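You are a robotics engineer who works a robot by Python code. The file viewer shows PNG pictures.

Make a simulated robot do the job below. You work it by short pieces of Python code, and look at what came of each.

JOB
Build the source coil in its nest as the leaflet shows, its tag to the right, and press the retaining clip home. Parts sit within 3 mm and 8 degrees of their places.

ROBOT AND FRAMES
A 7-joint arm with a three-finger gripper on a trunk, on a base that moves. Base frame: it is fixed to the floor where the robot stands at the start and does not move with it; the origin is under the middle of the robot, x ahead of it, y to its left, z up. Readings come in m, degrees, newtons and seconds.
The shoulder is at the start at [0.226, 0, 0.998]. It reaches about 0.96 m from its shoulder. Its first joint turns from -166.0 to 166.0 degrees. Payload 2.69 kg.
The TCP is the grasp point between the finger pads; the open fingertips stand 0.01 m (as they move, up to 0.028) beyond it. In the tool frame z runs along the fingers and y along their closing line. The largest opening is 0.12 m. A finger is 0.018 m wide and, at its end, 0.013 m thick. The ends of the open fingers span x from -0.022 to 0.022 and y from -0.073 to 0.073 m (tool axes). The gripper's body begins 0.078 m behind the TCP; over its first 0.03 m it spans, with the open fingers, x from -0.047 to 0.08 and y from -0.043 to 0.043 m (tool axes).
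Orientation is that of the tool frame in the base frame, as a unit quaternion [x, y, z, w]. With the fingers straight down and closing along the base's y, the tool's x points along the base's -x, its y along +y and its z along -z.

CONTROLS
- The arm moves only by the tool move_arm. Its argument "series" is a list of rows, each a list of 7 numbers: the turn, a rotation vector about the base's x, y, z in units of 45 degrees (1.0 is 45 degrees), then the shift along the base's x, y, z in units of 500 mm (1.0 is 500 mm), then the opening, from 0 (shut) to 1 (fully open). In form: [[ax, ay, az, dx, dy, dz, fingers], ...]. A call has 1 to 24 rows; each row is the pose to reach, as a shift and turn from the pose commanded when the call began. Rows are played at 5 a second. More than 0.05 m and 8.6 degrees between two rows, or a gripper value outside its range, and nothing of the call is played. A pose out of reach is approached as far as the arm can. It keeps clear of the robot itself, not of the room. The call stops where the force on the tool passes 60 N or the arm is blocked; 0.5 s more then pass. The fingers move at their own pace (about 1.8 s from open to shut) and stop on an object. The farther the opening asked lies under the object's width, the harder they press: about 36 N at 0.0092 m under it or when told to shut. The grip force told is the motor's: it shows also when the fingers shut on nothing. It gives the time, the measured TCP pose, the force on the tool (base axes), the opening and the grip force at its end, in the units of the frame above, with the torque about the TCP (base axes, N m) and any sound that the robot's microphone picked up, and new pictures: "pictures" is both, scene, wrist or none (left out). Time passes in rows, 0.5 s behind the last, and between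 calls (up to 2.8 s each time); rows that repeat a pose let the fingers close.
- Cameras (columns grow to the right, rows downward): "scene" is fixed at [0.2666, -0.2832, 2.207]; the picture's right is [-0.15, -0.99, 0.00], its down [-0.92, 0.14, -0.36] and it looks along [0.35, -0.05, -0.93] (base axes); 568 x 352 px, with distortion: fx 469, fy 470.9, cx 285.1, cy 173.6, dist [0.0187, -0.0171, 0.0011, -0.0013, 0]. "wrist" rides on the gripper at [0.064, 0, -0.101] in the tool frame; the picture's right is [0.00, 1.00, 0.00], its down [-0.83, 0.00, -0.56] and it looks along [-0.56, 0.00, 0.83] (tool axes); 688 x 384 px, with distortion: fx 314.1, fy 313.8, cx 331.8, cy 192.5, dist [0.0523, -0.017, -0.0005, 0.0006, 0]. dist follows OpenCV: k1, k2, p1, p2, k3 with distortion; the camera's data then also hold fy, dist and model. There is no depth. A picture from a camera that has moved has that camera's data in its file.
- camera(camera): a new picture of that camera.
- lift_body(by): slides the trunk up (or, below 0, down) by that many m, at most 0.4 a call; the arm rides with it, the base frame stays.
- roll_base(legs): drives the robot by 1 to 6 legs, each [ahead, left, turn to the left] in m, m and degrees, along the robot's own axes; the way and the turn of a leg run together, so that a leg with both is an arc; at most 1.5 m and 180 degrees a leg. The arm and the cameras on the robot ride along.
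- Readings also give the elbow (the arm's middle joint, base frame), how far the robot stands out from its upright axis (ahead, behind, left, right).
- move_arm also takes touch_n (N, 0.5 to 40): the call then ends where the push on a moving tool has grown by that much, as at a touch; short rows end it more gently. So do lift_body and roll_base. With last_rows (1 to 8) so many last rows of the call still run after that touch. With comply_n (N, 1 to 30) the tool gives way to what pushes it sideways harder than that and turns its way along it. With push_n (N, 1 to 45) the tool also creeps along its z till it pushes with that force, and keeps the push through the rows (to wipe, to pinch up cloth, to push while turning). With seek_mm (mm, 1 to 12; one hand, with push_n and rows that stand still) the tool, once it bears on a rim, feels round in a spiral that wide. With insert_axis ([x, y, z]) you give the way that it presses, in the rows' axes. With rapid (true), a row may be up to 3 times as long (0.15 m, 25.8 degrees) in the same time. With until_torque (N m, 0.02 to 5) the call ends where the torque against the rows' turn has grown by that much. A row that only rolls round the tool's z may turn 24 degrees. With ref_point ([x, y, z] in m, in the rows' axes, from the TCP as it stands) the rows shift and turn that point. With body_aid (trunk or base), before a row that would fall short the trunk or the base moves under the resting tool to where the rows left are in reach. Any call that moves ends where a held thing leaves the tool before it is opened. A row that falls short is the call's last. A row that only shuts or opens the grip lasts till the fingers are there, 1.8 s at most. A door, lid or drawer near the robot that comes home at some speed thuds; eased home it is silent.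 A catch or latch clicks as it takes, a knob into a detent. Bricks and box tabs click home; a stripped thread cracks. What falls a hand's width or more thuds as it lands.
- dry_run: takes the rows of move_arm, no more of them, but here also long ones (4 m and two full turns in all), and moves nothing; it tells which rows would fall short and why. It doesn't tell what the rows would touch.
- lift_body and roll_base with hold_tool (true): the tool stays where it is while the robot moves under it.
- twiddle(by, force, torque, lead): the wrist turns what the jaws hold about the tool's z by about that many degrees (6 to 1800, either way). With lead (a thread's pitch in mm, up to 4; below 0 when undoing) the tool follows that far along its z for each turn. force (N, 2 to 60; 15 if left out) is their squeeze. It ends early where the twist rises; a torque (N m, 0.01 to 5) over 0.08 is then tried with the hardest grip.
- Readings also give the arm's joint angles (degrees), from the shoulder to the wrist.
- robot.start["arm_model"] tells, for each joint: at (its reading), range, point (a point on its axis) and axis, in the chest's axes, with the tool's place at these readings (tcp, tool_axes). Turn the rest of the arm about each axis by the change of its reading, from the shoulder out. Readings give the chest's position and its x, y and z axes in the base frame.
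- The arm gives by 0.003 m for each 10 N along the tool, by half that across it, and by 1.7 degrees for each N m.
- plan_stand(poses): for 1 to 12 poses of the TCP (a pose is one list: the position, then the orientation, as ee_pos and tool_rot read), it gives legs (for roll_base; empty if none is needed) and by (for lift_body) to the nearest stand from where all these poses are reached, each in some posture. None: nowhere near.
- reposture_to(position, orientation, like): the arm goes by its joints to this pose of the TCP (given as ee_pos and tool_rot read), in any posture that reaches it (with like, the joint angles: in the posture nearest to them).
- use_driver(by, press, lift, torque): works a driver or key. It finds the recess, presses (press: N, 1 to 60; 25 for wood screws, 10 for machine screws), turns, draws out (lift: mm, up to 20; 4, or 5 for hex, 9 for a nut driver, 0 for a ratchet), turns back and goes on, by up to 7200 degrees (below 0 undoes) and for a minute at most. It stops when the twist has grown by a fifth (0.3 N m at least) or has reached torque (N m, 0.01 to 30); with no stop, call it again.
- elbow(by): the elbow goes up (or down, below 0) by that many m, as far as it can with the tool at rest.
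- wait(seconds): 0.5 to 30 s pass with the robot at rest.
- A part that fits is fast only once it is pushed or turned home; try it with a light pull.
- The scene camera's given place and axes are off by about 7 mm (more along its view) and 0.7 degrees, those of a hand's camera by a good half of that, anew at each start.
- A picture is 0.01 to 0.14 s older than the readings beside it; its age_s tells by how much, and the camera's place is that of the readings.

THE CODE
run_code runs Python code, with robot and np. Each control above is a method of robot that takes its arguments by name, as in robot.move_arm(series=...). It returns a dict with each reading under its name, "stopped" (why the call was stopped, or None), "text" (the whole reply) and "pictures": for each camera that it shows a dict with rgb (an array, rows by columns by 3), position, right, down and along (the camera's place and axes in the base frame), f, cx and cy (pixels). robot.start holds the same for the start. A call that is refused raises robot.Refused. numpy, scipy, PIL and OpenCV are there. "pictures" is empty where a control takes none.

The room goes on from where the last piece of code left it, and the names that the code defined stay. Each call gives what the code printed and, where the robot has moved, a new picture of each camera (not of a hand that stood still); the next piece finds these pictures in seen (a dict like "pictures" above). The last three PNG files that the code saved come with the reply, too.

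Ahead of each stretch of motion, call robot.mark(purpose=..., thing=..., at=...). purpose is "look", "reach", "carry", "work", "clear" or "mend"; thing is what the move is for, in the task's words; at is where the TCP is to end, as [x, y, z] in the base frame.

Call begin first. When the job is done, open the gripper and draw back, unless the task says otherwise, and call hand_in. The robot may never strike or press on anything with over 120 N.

Request:
begin()

```text
The code runs in /workdir/runs/start0.
time_s: 0.0
ee_pos: [0.4852, -0.1724, 1.084]
tool_rot: [0.0, 1.0, 0.001, 0.0]
contact_force: [1.0, 0.6, -0.7]
moment: [-0.01, -0.01, 0.02]
grip_width: 0.1199
grip_force: 0.1
joint angles: [-30.1, 110.4, 47.8, 114.8, 50.1, 115.2, 78.1]
elbow: [0.5247, 0.141, 1.1452]
trunk travel left (down, up): [-0.575, 0.038]
robot x, y, heading: [-0.0017, -0.0006, 0.1]
stands out: [0.595, 0.306, 0.306, 0.306]
chest position: [0.1265, -0.0008, 0.9981]
chest axes: [[1.0, 0.0, 0.0], [0.0, 1.0, 0.0], [0.0, 0.0, 1.0]]
at 0 s; pictures: scene, wrist
```

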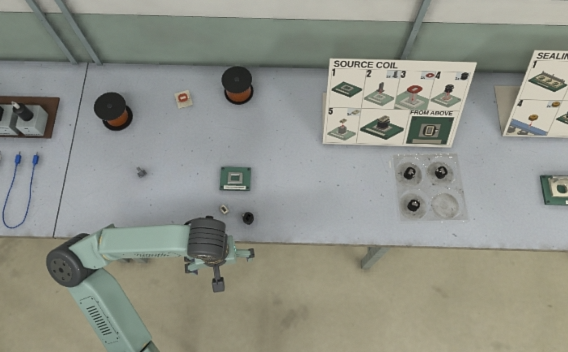

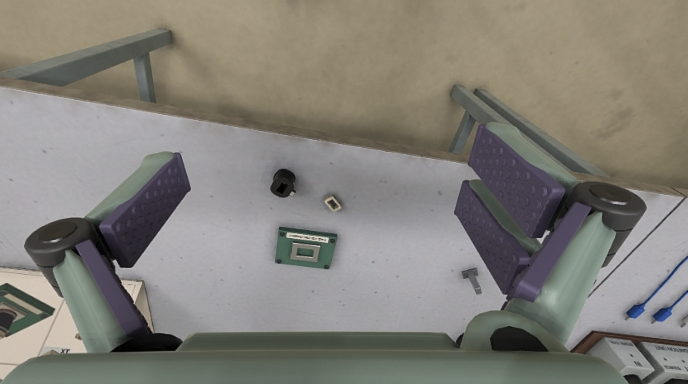

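```python
from PIL import Image
import cv2, json
print(robot.start.keys())
P=robot.start['pictures']
for k,v in P.items():
    print(k,{a:b for a,b in v.items() if a!='rgb'})
print(robot.start['arm_model'])
def crop(img,box,s,name,mode=Image.LANCZOS):
    im=Image.fromarray(img).crop(box); im=im.resize((im.width*s,im.height*s),mode); im.save(name); return im
crop(P['scene']['rgb'],(315,50,485,155),8,'a.png')
crop(P['scene']['rgb'],(85,55,285,245),6,'b.png')
crop(P['wrist']['rgb'],(240,150,500,310),5,'c.png')
```

```text
dict_keys(['stopped', 'text', 'time_s', 'ee_pos', 'tool_rot', 'contact_force', 'moment', 'grip_width', 'grip_force', 'joint angles', 'elbow', 'trunk travel left (down, up)', 'robot x, y, heading', 'stands out', 'chest position', 'chest axes', 'pictures', 'arm_model'])
scene {'position': array([ 0.2666, -0.2832,  2.207 ]), 'right': array([-0.1523, -0.9883,  0.    ]), 'down': array([-0.9225,  0.1421, -0.3588]), 'along': array([ 0.3546, -0.0546, -0.9334]), 'f': 469.0, 'cx': 285.1, 'cy': 173.6, 'fy': 470.9, 'dist': array([ 0.0187, -0.0171,  0.0011, -0.0013,  0.    ]), 'model': 'radial', 'age_s': 0.055}
wrist {'position': array([ 0.4199, -0.1732,  1.1857]), 'right': array([-3.2e-03,  1.0e+00, -9.0e-04]), 'down': array([0.8311, 0.0032, 0.5561]), 'along': array([ 0.5561,  0.0011, -0.8311]), 'f': 314.1, 'cx': 331.8, 'cy': 192.5, 'fy': 313.8, 'dist': array([ 0.0523, -0.017 , -0.0005,  0.0006,  0.    ]), 'model': 'radial', 'age_s': 0.041}
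{'at': [-30.07, 110.43, 47.76, 114.81, 50.06, 115.16, 78.06], 'range': [[-164.0, 164.0], [-66.0, 124.0], [-147.0, 147.0], [2.0, 147.0], [-164.0, 164.0], [-115.0, 115.0], [-172.0, 172.0]], 'point': [[0.1, 0.0, 0.1], [0.1, 0.0, 0.0], [0.1876, 0.0507, 0.0377], [0.3979, 0.1423, 0.1479], [0.4047, 0.0441, 0.2174], [0.3587, -0.1726, 0.3215], [0.3587, -0.1726, 0.2515]], 'axis': [[0.0, 0.0, -1.0], [0.501, -0.8654, 0.0], [0.811, 0.4695, 0.349], [0.5604, -0.4523, -0.6938], [-0.1879, -0.8853, 0.4253], [0.9782, -0.2076, 0.0001], [0.0001, -0.0002, -1.0]], 'slides': [False, False, False, False, False, False, False], 'tcp': [0.3587, -0.1727, 0.0861], 'tool_axes': [[-1.0, 0.0008, -0.0001], [0.0008, 1.0, -0.0002], [0.0001, -0.0002, -1.0]]}
at 0 s; pictures: a.png, b.png, c.png
```

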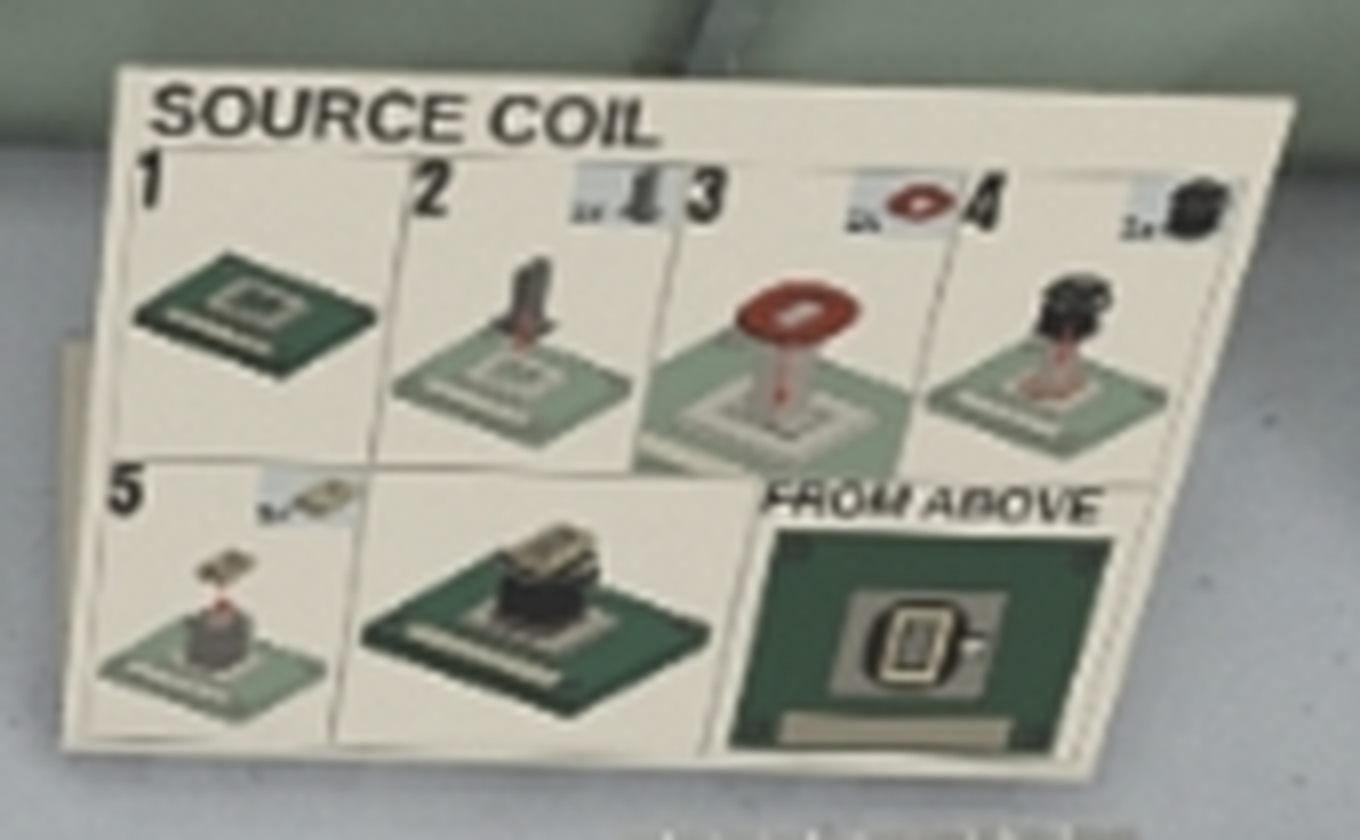

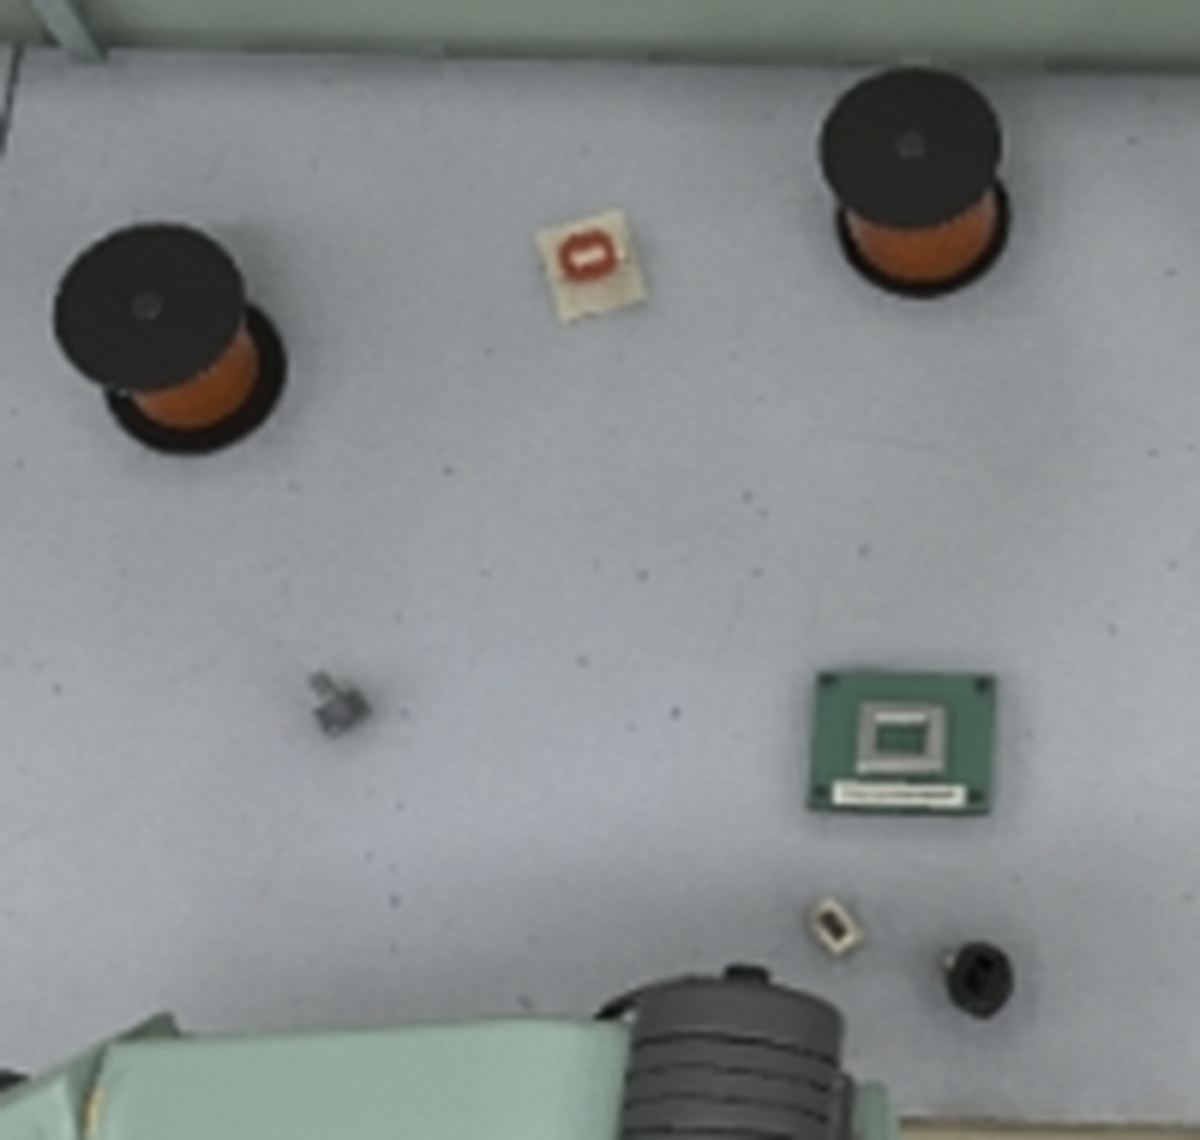

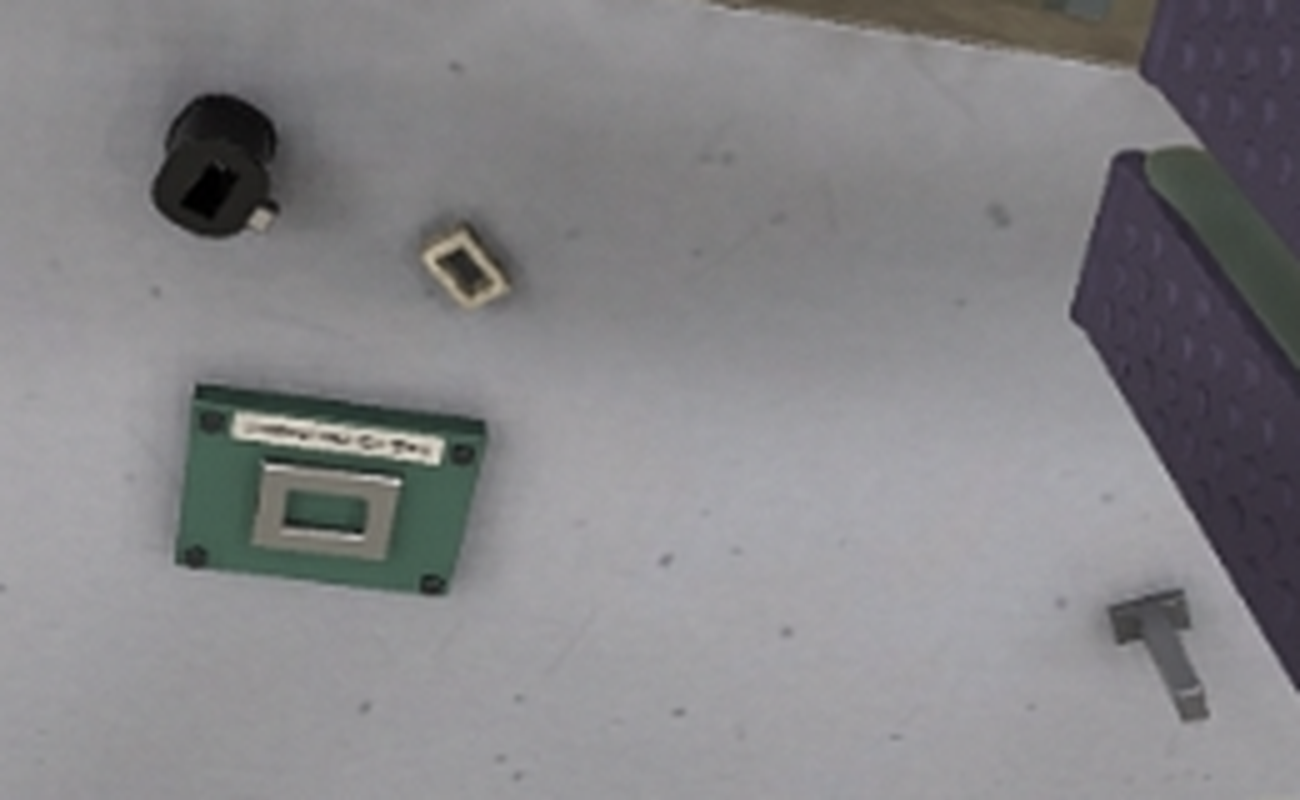

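```python
def avg(cam,n=12):
    ims=[];p=None
    for i in range(n):
        r=robot.camera(camera=cam); p=r['pictures'][cam]; ims.append(p['rgb'].astype(float))
    q=dict(p); q['rgb']=np.clip(np.mean(ims,0),0,255).round().astype(np.uint8); q['f64']=np.mean(ims,0)
    return q
S0=avg('scene',16); W0=avg('wrist',16)
crop(S0['rgb'],(315,50,485,155),8,'a.png',Image.BICUBIC)
crop(S0['rgb'],(0,0,568,352),3,'b.png')
crop(W0['rgb'],(0,0,688,384),2,'c.png')
print(robot.camera(camera='scene')['text'])
```

```text
taken
at 0 s; pictures: a.png, b.png, c.png
```

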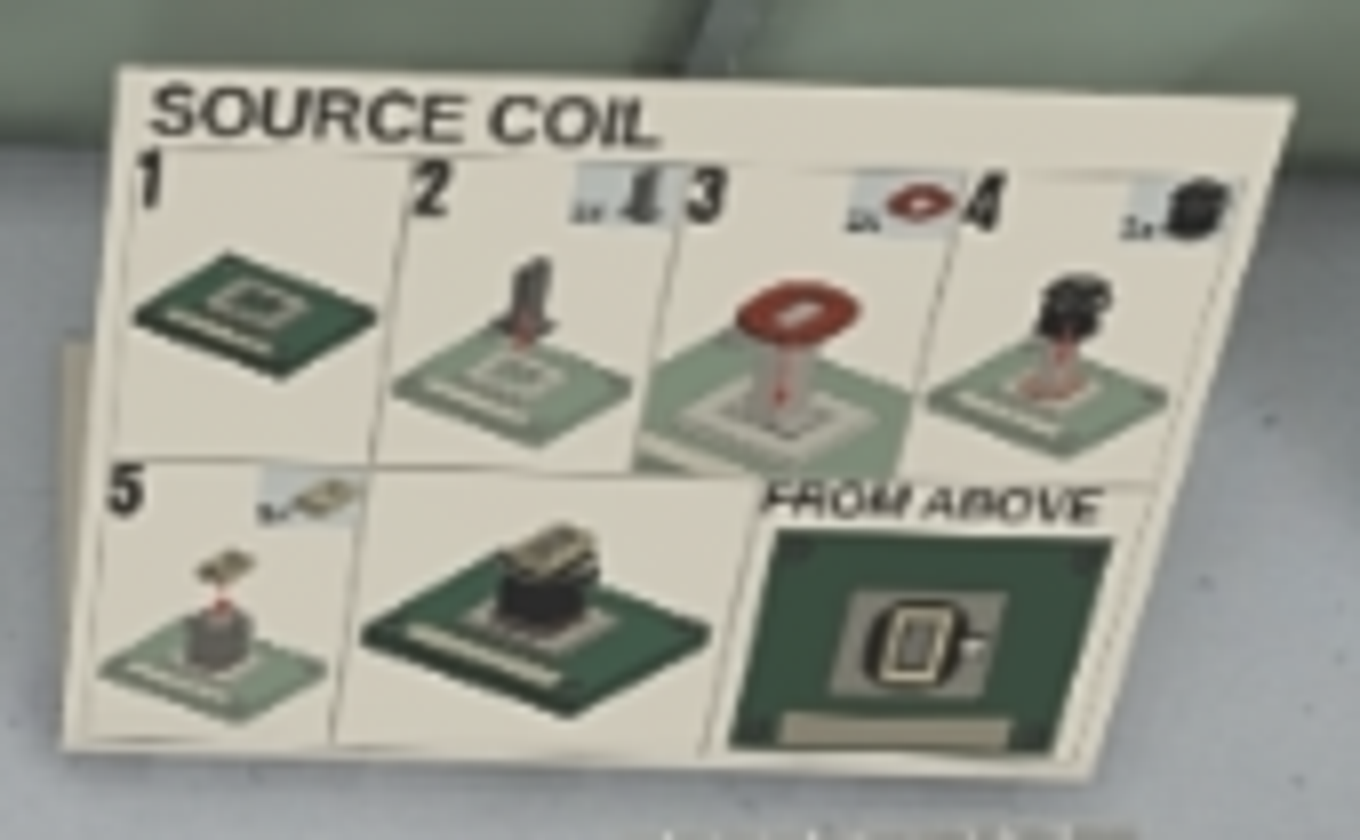

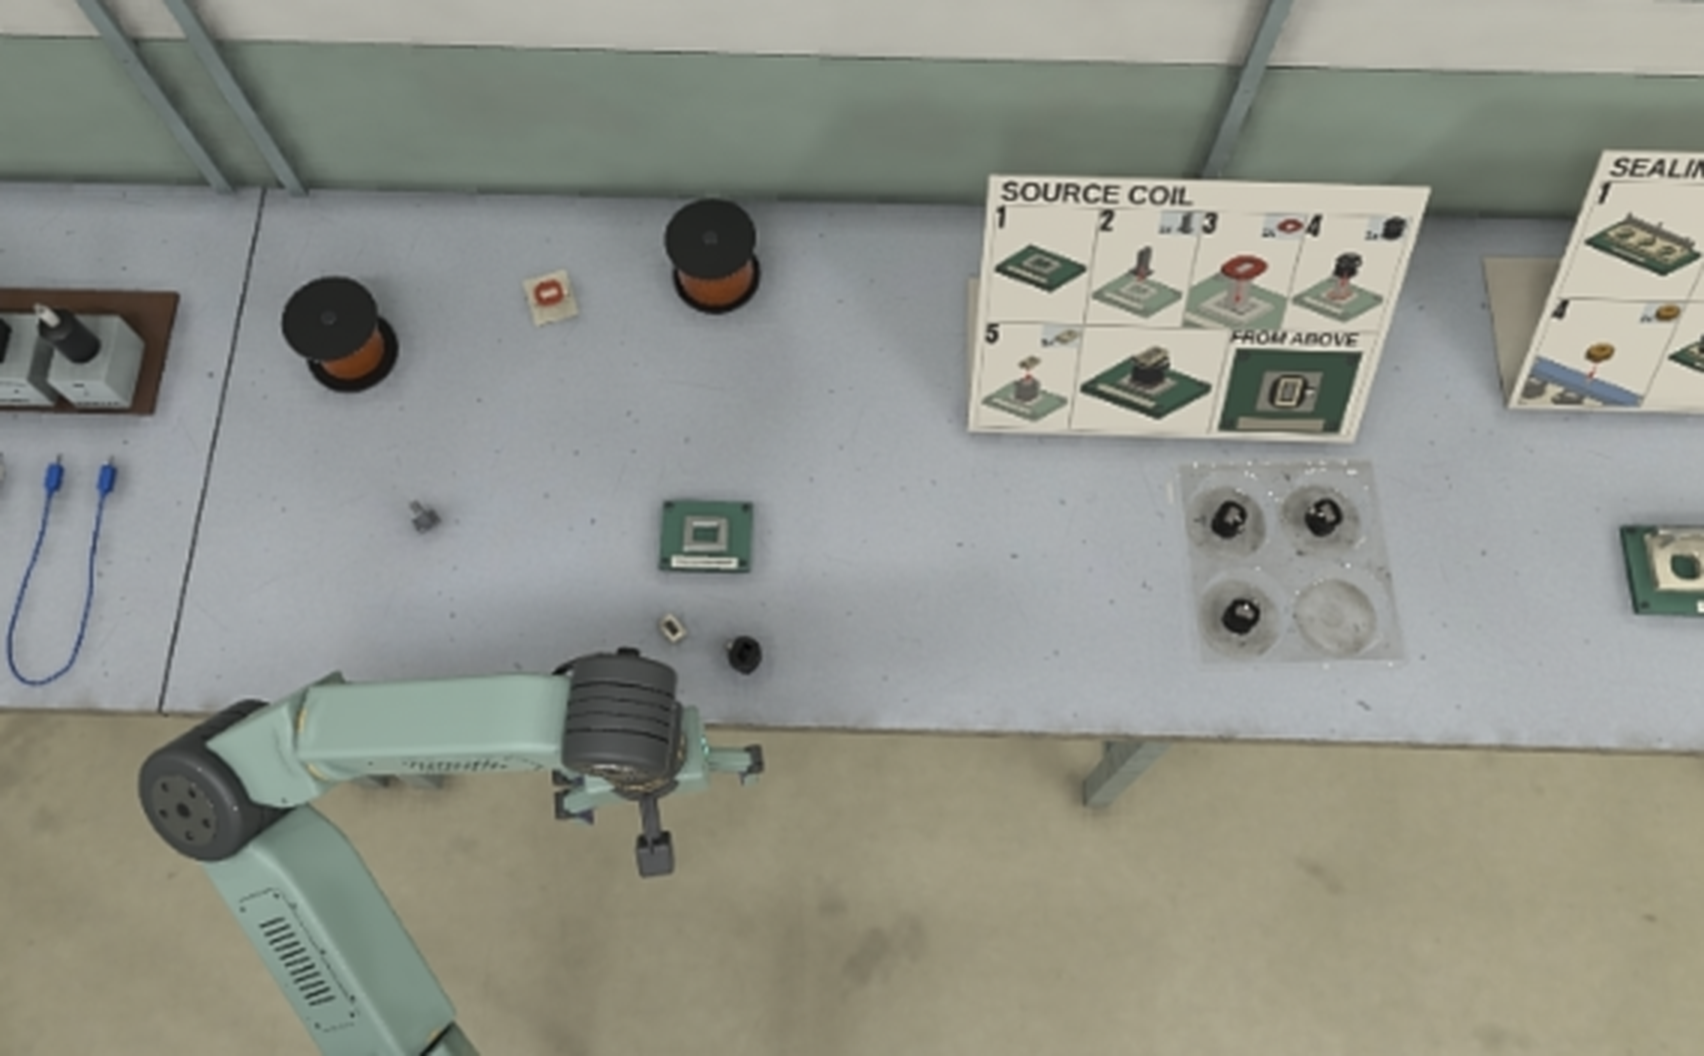

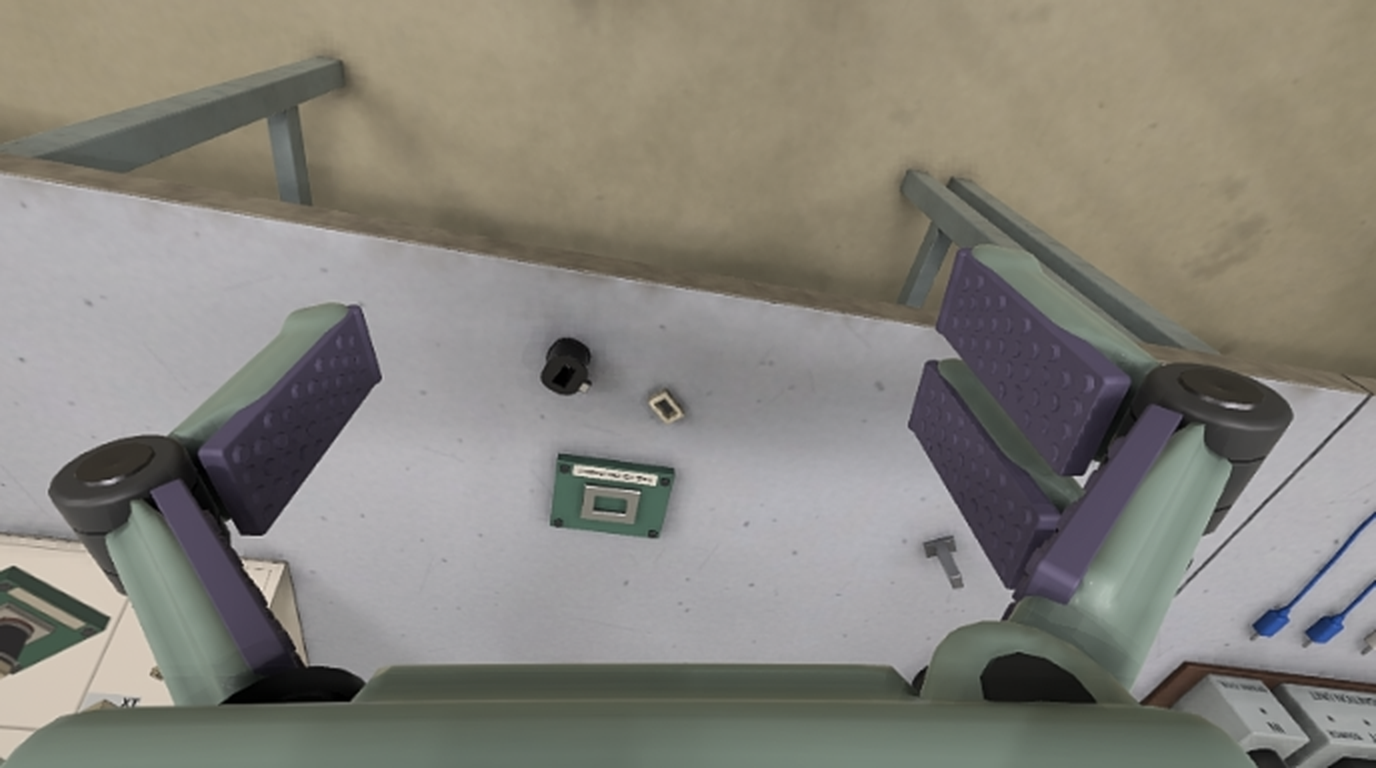

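```python
from scipy.spatial.transform import Rotation as Rot
from scipy.optimize import least_squares
np.set_printoptions(precision=4,suppress=True,linewidth=160)
def Kof(c): return np.array([[c['f'],0,c['cx']],[0,c['fy'],c['cy']],[0,0,1.]])
def Rof(c):
    R=np.array([c['right'],c['down'],c['along']]).T
    U,_,V=np.linalg.svd(R); return U@V
def ray(c,uv):
    p=cv2.undistortPoints(np.array(uv,float).reshape(-1,1,2),Kof(c),np.array(c['dist'])).reshape(-1,2)
    d=np.c_[p,np.ones(len(p))]@Rof(c).T
    return d/np.linalg.norm(d,axis=1,keepdims=True)
def onz(c,uv,z):
    d=ray(c,uv); o=np.array(c['position']); t=(z-o[2])/d[:,2]
    return o+d*t[:,None]
def proj(c,X):
    X=np.array(X,float).reshape(-1,3); Y=(X-c['position'])@Rof(c)
    p,_=cv2.projectPoints(Y,np.zeros(3),np.zeros(3),Kof(c),np.array(c['dist'])); return p.reshape(-1,2)
def tri(obs):
    A=np.zeros((3,3));b=np.zeros(3)
    for c,uv in obs:
        d=ray(c,uv)[0]; M=np.eye(3)-np.outer(d,d); A+=M; b+=M@c['position']
    X=np.linalg.solve(A,b)
    return X,[np.round(proj(c,X)[0]-uv,2) for c,uv in obs]
def un(p,box,s): return (box[0]+(p[0]+.5)/s-.5, box[1]+(p[1]+.5)/s-.5)
bs=(85,55);bw=(240,150)
pairs={'scr_nl':((819,792),(462,454)),'scr_nr':((976,796),(212,421)),'scr_fl':((827,680),(432,584)),'scr_fr':((984,684),(195,556)),
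'clip':((834,926),(465,270)),'coil':((981,978),(211,190)),'coretop':((320,682),(1193,706)),'corefoot':((342,712),(1150,615))}
for k,(a,b) in pairs.items():
    print(k,*tri([(S0,un(a,bs,6)),(W0,un(b,bw,5))]))
```

```text
scr_nl [ 0.795  -0.164   0.7784] [array([2.56, 0.13]), array([4.6 , 1.03])]
scr_nr [ 0.7733 -0.2475  0.7892] [array([2.69, 0.89]), array([4.91, 2.33])]
scr_fl [ 0.858  -0.175   0.7796] [array([2.49, 0.15]), array([4.27, 0.97])]
scr_fr [ 0.8373 -0.2593  0.7879] [array([2.54, 0.73]), array([4.42, 1.87])]
clip [ 0.7211 -0.1634  0.7718] [array([2.57, 0.24]), array([4.84, 1.28])]
coil [ 0.6666 -0.2371  0.8126] [array([2.33, 1.11]), array([4.75, 3.03])]
coretop [0.8922 0.0978 0.8008] [array([ 0.58, -0.37]), array([ 1.2 , -0.33])]
corefoot [0.8917 0.098  0.7582] [array([ 0.62, -0.39]), array([ 1.23, -0.36])]
at 0 s; pictures: none, as the robot has not moved
```

```python
def ortho(c,cx,cy,z,half,res,ang=0,src=None):
    # picture up = +x (rotated by ang), right = -y
    n=int(2*half/res); g=(np.arange(n)-(n-1)/2)*res
    U,V=np.meshgrid(g,g)
    a=np.radians(ang); ex=np.array([np.cos(a),np.sin(a)]); ey=np.array([-np.sin(a),np.cos(a)])
    X=cx-V*ex[0]-U*ey[0]; Y=cy-V*ex[1]-U*ey[1]
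    Pp=np.c_[X.ravel(),Y.ravel(),np.full(X.size,z)]
    Yc=(Pp-c['position'])@Rof(c); x=Yc[:,0]/Yc[:,2]; y=Yc[:,1]/Yc[:,2]
    k1,k2,p1,p2,k3=c['dist']; r2=x*x+y*y; f=1+k1*r2+k2*r2*r2+k3*r2**3
    xd=x*f+2*p1*x*y+p2*(r2+2*x*x); yd=y*f+p1*(r2+2*y*y)+2*p2*x*y
    u=(c['f']*xd+c['cx']).reshape(n,n).astype(np.float32); v=(c['fy']*yd+c['cy']).reshape(n,n).astype(np.float32)
    return cv2.remap(c['rgb'] if src is None else src,u,v,cv2.INTER_CUBIC)
for k,uv in {'washer':un((588,256),bs,6),'wbase':un((592,268),bs,6),'spoolR':un((922,222),bs,6),'spoolL':un((196,372),bs,6),'edge1':(54,237),'edge2':(300,244),'edge3':(560,250),'leafL':(323,143),'leafR':(451,147),'back':(200,66)}.items():
    print(k,onz(S0,uv,0.76),onz(S0,uv,0.78))
for k,uv in {'e1':(0,87),'e2':(240,128),'e3':(460,162),'e4':(686,197)}.items(): print(k,onz(W0,uv,0.76))
for k,uv in {'leg1':(165,33),'leg2':(457,88)}.items(): print(k,onz(W0,uv,0.0))
Image.fromarray(ortho(W0,0.8,-0.08,0.76,0.25,0.0004)).save('a.png')
Image.fromarray(ortho(S0,0.8,-0.08,0.76,0.25,0.0004)).save('b.png')
crop(S0['rgb'],(165,80,205,120),24,'c.png',Image.BICUBIC)
```

```text
washer [[ 1.1548 -0.0551  0.76  ]] [[ 1.1425 -0.0583  0.78  ]]
wbase [[ 1.1464 -0.0568  0.76  ]] [[ 1.1343 -0.0599  0.78  ]]
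spoolR [[ 1.1479 -0.2512  0.76  ]] [[ 1.1357 -0.2517  0.78  ]]
spoolL [[1.1127 0.1731 0.76  ]] [[1.101  0.1668 0.78  ]]
edge1 [[0.7177 0.3781 0.76  ]] [[0.7114 0.369  0.78  ]]
edge2 [[ 0.5774 -0.3782  0.76  ]] [[ 0.5731 -0.3769  0.78  ]]
edge3 [[ 0.4371 -1.1729  0.76  ]] [[ 0.4347 -1.1606  0.78  ]]
leafL [[ 0.9062 -0.5118  0.76  ]] [[ 0.8974 -0.5086  0.78  ]]
leafR [[ 0.8259 -0.9362  0.76  ]] [[ 0.8182 -0.9272  0.78  ]]
back [[ 1.2739 -0.127   0.76  ]] [[ 1.26   -0.1292  0.78  ]]
e1 [[ 0.5422 -0.6028  0.76  ]]
e2 [[ 0.5945 -0.304   0.76  ]]
e3 [[0.6483 0.0217 0.76  ]]
e4 [[0.7115 0.3875 0.76  ]]
leg1 [[ 0.575  -0.7304  0.    ]]
leg2 [[0.7494 0.2865 0.    ]]
at 0 s; pictures: a.png, b.png, c.png
```

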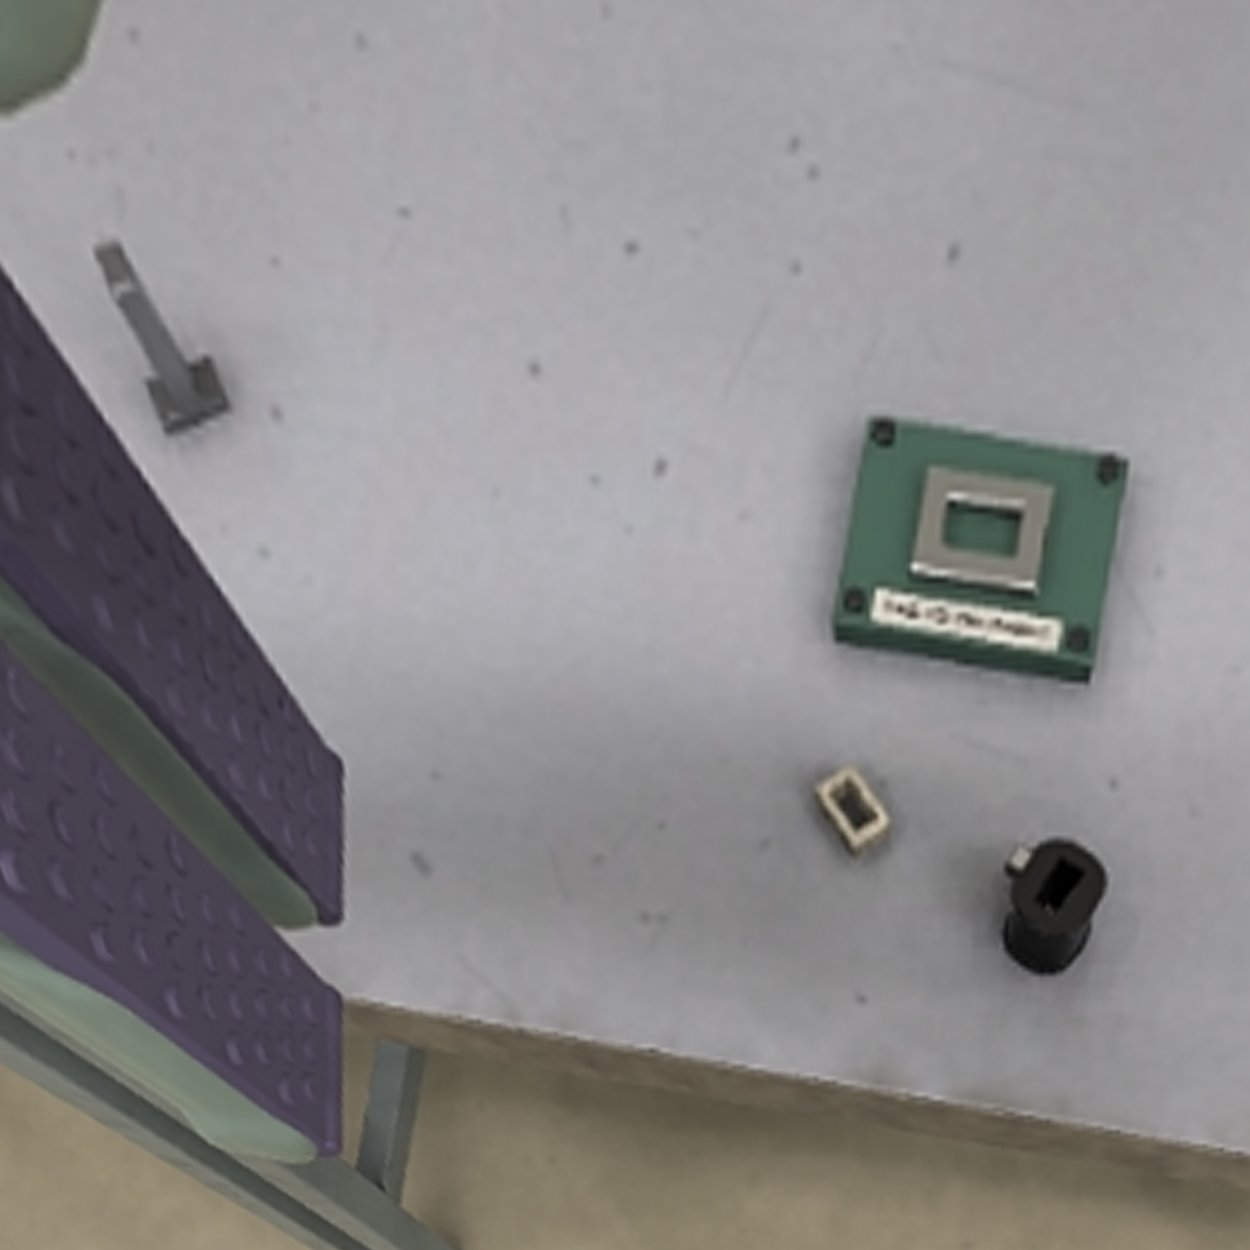

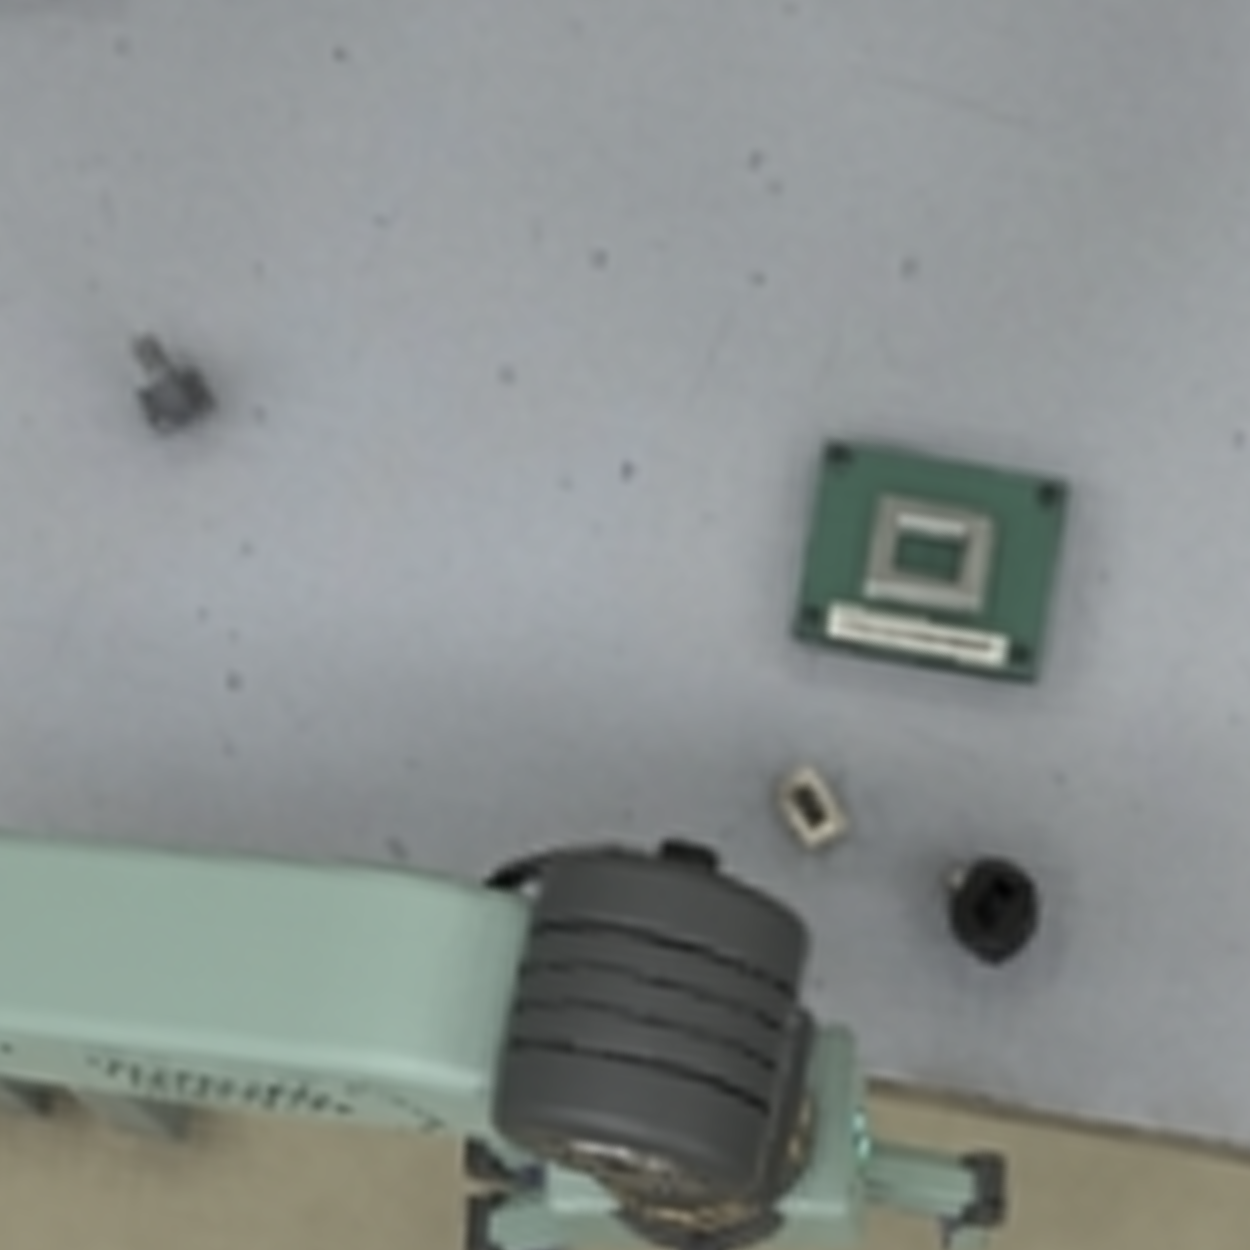

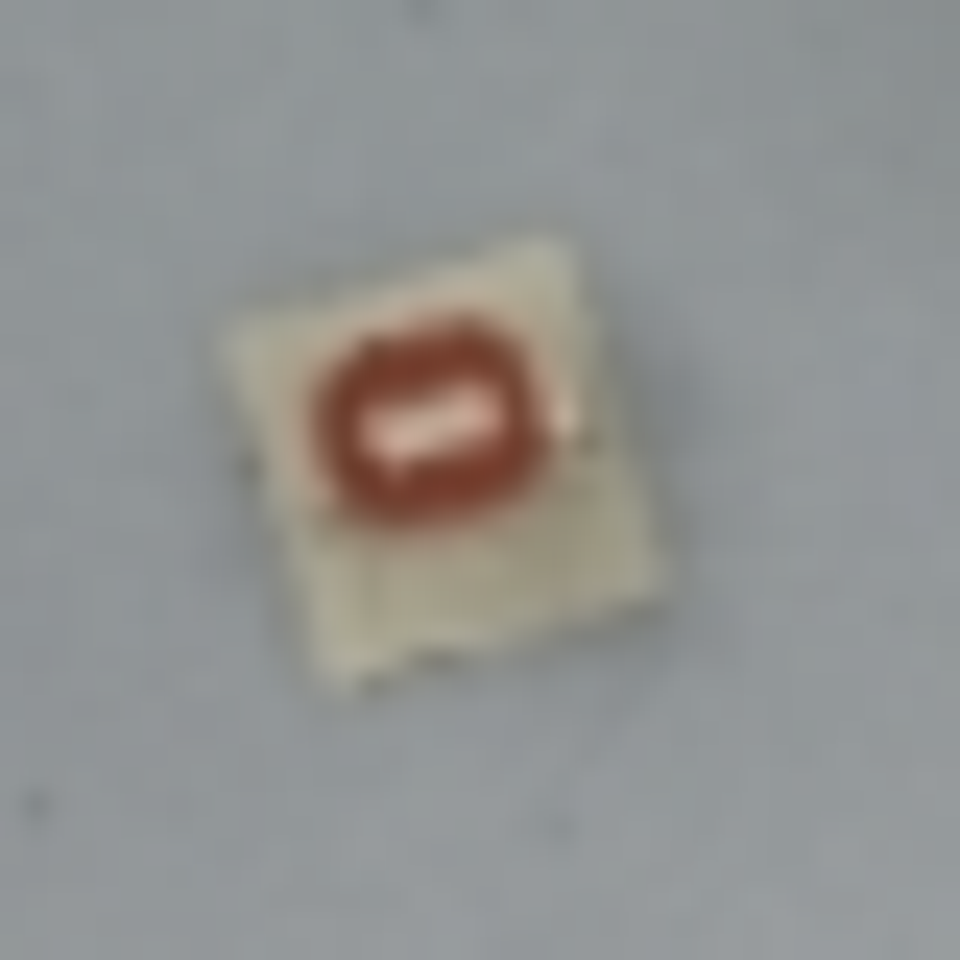

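```python
R0=Rot.from_quat([0,1,0,0])
def Q(psi): return (Rot.from_euler('z',psi,degrees=True)*R0)
def pose(p,psi): return list(map(float,p))+list(map(float,Q(psi).as_quat()))
zt=0.783
print(onz(W0,un((1150,615),bw,5),zt+.003),onz(W0,un((326,510),bw,5),zt+.015),onz(W0,un((465,270),bw,5),zt+.005),onz(W0,un((211,190),bw,5),zt+.03),onz(S0,un((588,256),bs,6),zt+.02))
core=(0.865,0.082);nest=(0.81,-0.215);wash=(1.125,-0.07);coil=(0.665,-0.24);clip=(0.71,-0.17)
for wp in (97,-83):
    ps=[pose((*core,0.83),22),pose((*nest,0.84),-10),pose((*wash,0.825),wp),pose((*wash,0.92),wp),pose((*coil,0.82),59),pose((*nest,0.85),-100),pose((*clip,0.81),34),pose((*nest,0.95),-10)]
    r=robot.plan_stand(poses=ps); print(r['text'])
# finger tips in tool frame
def toolcam():
    return dict(position=np.array([0.064,0,-0.101]),right=np.array([0,1.,0]),down=np.array([-0.83,0,-0.5577]),along=np.array([-0.5577,0,0.83]),f=314.1,fy=313.8,cx=331.8,cy=192.5,dist=W0['dist'])
Rt=Rot.from_quat(robot.start['tool_rot']).as_matrix()
print(Rt.T@(W0['position']-robot.start['ee_pos']),Rt.T@Rof(W0))
crop(W0['rgb'],(80,130,220,280),8,'a.png',Image.BICUBIC)
crop(W0['rgb'],(440,110,590,310),6,'b.png',Image.BICUBIC)
```

```text
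[[0.8619 0.0784 0.786 ]] [[ 0.8002 -0.2181  0.798 ]] [[ 0.7069 -0.1714  0.788 ]] [[ 0.6612 -0.2433  0.813 ]] [[ 1.1284 -0.0619  0.803 ]]
legs: [[0.375, 0.075, 0.0]]
by: 0.0
legs: [[0.375, 0.075, 0.0]]
by: 0.0
[ 0.0653 -0.0006 -0.1017] [[ 0.0032 -0.8311 -0.5561]
 [ 1.      0.0043 -0.0006]
 [ 0.0029 -0.5561  0.8311]]
at 0 s; pictures: scene, wrist, a.png, b.png
```

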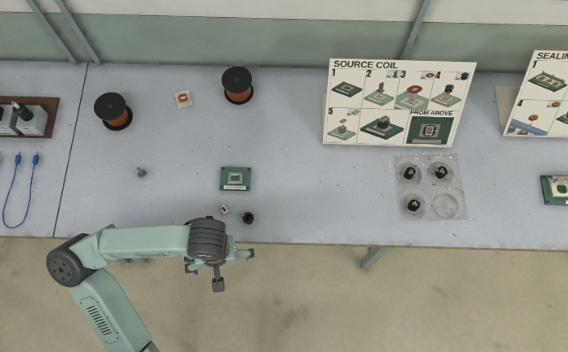

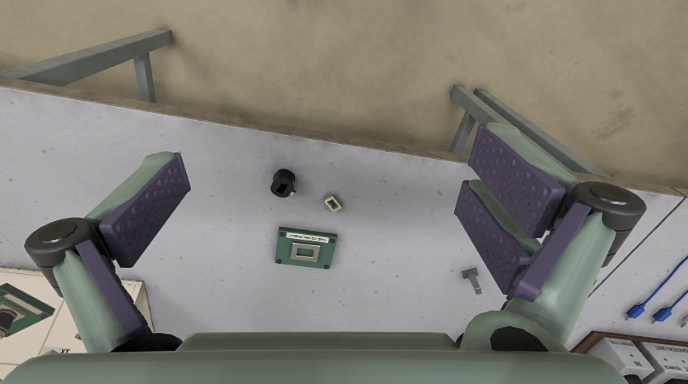

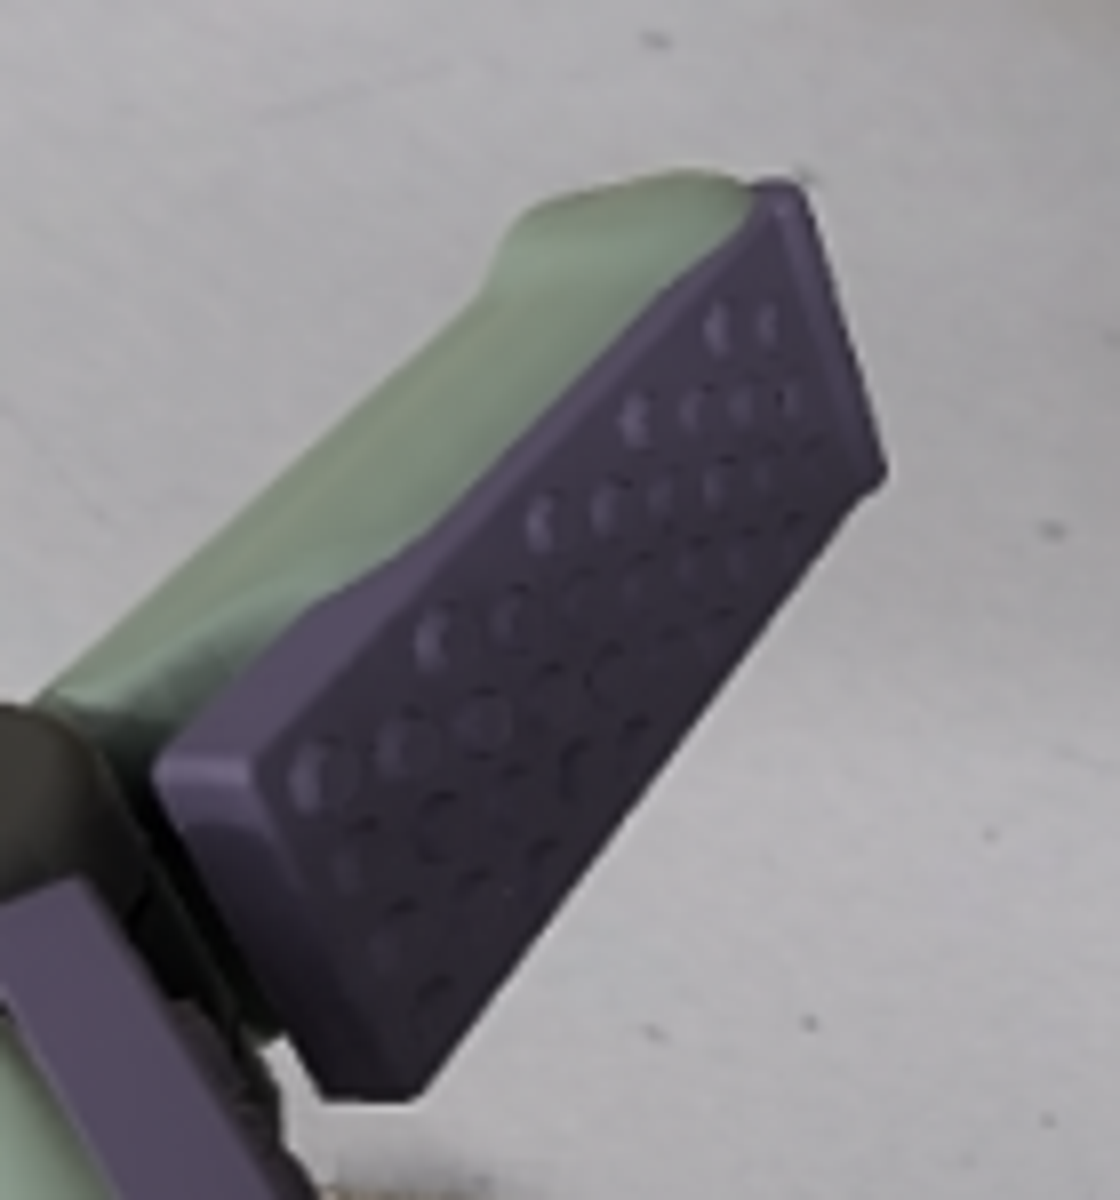

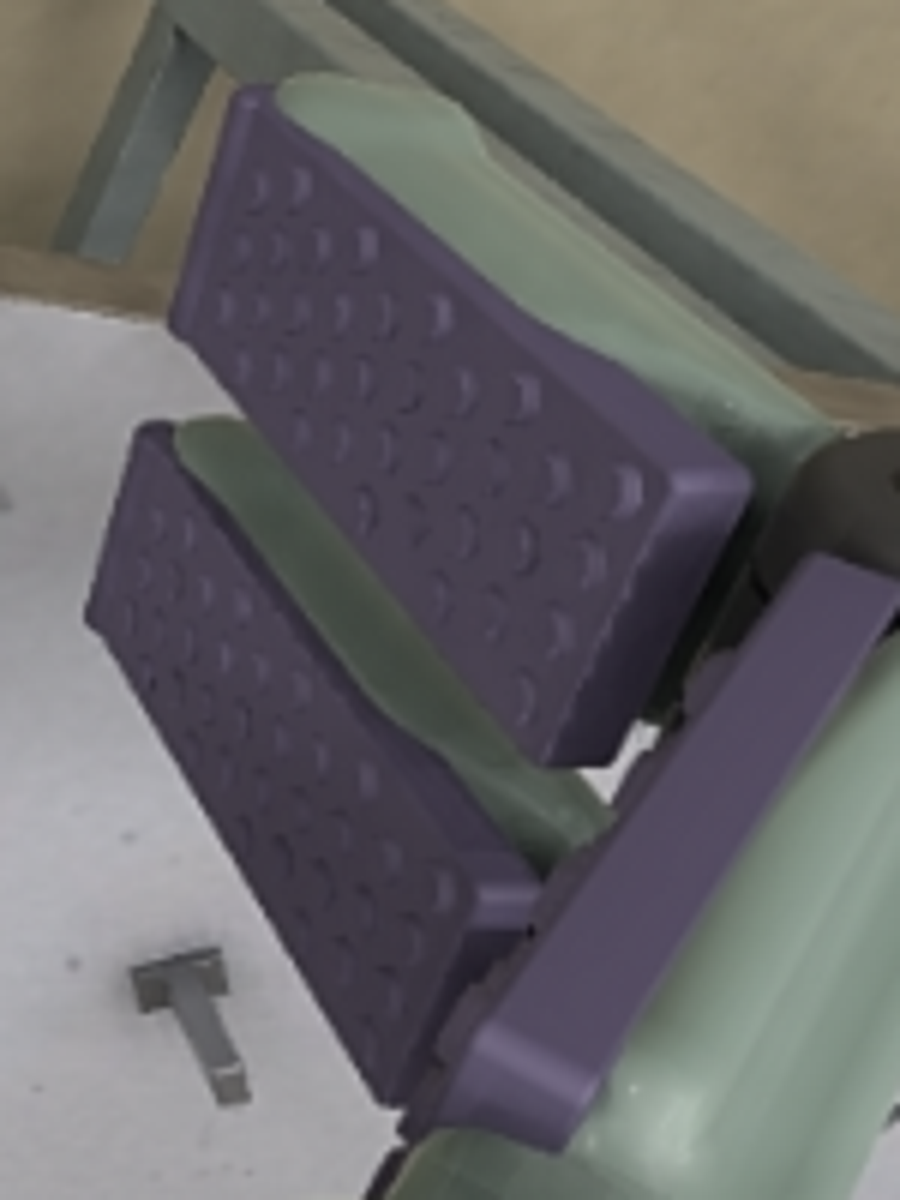

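```python
AM=robot.start['arm_model']
q0=np.array(AM['at']);PT=np.array(AM['point']);AX=np.array(AM['axis']);AX/=np.linalg.norm(AX,axis=1,keepdims=True);RG=np.array(AM['range'])
def fk(q):
    R=np.eye(3);t=np.zeros(3);pts=[]
    for i in range(7):
        pts.append(R@PT[i]+t)
        Ri=Rot.from_rotvec(AX[i]*np.radians(q[i]-q0[i])).as_matrix()
        t=t+R@(PT[i]-Ri@PT[i]); R=R@Ri
    return R@np.array(AM['tcp'])+t,R@np.array(AM['tool_axes']).T,np.array(pts)
def ik(p,psi,chest,qi,w=0.0002):
    Rt=Q(psi).as_matrix()
    def f(q):
        a,R,_=fk(q); return np.r_[(a+chest-p)*10,Rot.from_matrix(R@Rt.T).as_rotvec()*2,w*(q-qi)]
    s=least_squares(f,np.clip(qi,RG[:,0]+.1,RG[:,1]-.1),bounds=(RG[:,0],RG[:,1])); a,R,pts=fk(s.x)
    return s.x,np.linalg.norm(a+chest-p),pts[3]+chest
seq=[((*core,0.83),22),((*nest,0.84),-10),((*wash,0.88),-83),((*wash,0.825),-83),((*nest,0.84),-10),((*coil,0.82),59),((*nest,0.85),-100),((*clip,0.81),34),((*nest,0.85),-10)]
for dx,dy in ((0.26,0),(0.29,0.03),(0.32,0.05)):
    print(dx,dy);q=q0.copy()
    for p,psi in seq:
        q,e,el=ik(np.array(p),psi,np.array([0.1265+dx,dy,0.998]),q); print(p,psi,q.round(0),round(e,4),el.round(2))
```

```text
0.26 0
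(0.865, 0.082, 0.83) 22 [-74.  87.  77. 125.  85. 102. 106.] 0.0 [0.62 0.34 0.99]
(0.81, -0.215, 0.84) -10 [-29.  92.  78. 125.  82.  98.  93.] 0.0 [0.82 0.14 1.02]
(1.125, -0.07, 0.88) -83 [-35. 122. 109. 101.  90.  61. 172.] 0.0483 [0.76 0.15 1.18]
(1.125, -0.07, 0.825) -83 [-30. 124. 121. 102.  92.  50. 172.] 0.0428 [0.77 0.13 1.18]
(0.81, -0.215, 0.84) -10 [-31. 124.  95. 125.  63.  68. 103.] 0.0 [0.76 0.12 1.2 ]
(0.665, -0.24, 0.82) 59 [-21. 124.  90. 141.  67.  64.   5.] 0.0 [0.78 0.07 1.2 ]
(0.81, -0.215, 0.85) -100 [-22.  79.  69. 126.  88. 115. 172.] 0.0137 [0.83 0.1  0.94]
(0.71, -0.17, 0.81) 34 [-32.  78.  76. 145.  85. 108.  34.] 0.0 [0.8  0.16 0.93]
(0.81, -0.215, 0.85) -10 [-25.  82.  71. 124.  86. 110.  92.] 0.0 [0.82 0.12 0.96]
0.29 0.03
(0.865, 0.082, 0.83) 22 [-73.  86.  76. 132.  84. 103.  99.] 0.0 [0.65 0.36 0.98]
(0.81, -0.215, 0.84) -10 [-23.  92.  78. 126.  81.  98.  86.] 0.0 [0.86 0.14 1.02]
(1.125, -0.07, 0.88) -83 [-34. 113.  97. 101.  90.  75. 172.] 0.0464 [0.81 0.19 1.13]
(1.125, -0.07, 0.825) -83 [-31. 119. 112. 103.  90.  59. 172.] 0.0401 [0.81 0.17 1.16]
(0.81, -0.215, 0.84) -10 [-25. 124.  94. 126.  63.  68.  96.] 0.0 [0.8  0.13 1.2 ]
(0.665, -0.24, 0.82) 59 [-12. 124.  91. 140.  67.  64.  -2.] 0.0 [0.82 0.06 1.2 ]
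(0.81, -0.215, 0.85) -100 [-18.  78.  68. 126.  88. 115. 172.] 0.0036 [0.86 0.11 0.94]
(0.71, -0.17, 0.81) 34 [-24.  79.  76. 145.  85. 107.  25.] 0.0 [0.85 0.14 0.93]
(0.81, -0.215, 0.85) -10 [-20.  82.  71. 126.  86. 110.  85.] 0.0 [0.86 0.12 0.96]
0.32 0.05
(0.865, 0.082, 0.83) 22 [-73.  85.  75. 137.  82. 103.  93.] 0.0 [0.69 0.38 0.98]
(0.81, -0.215, 0.84) -10 [-18.  92.  78. 128.  81.  98.  80.] 0.0 [0.9  0.13 1.02]
(1.125, -0.07, 0.88) -83 [-34. 107.  90. 101.  90.  85. 172.] 0.0436 [0.85 0.21 1.1 ]
(1.125, -0.07, 0.825) -83 [-32. 113. 104. 104.  90.  70. 172.] 0.0375 [0.85 0.2  1.13]
(0.81, -0.215, 0.84) -10 [-21. 124.  93. 128.  63.  68.  90.] 0.0 [0.84 0.12 1.2 ]
(0.665, -0.24, 0.82) 59 [ -4. 124.  91. 139.  67.  64.  -8.] 0.0 [0.85 0.04 1.2 ]
(0.81, -0.215, 0.85) -100 [-20. 102.  81. 127.  75.  90. 172.] 0.0 [0.89 0.14 1.08]
(0.71, -0.17, 0.81) 34 [-23. 124.  90. 146.  69.  63.  28.] 0.0 [0.84 0.13 1.2 ]
(0.81, -0.215, 0.85) -10 [-22. 115.  87. 127.  68.  77.  86.] 0.0 [0.86 0.14 1.15]
at 0 s; pictures: none, as the robot has not moved
```

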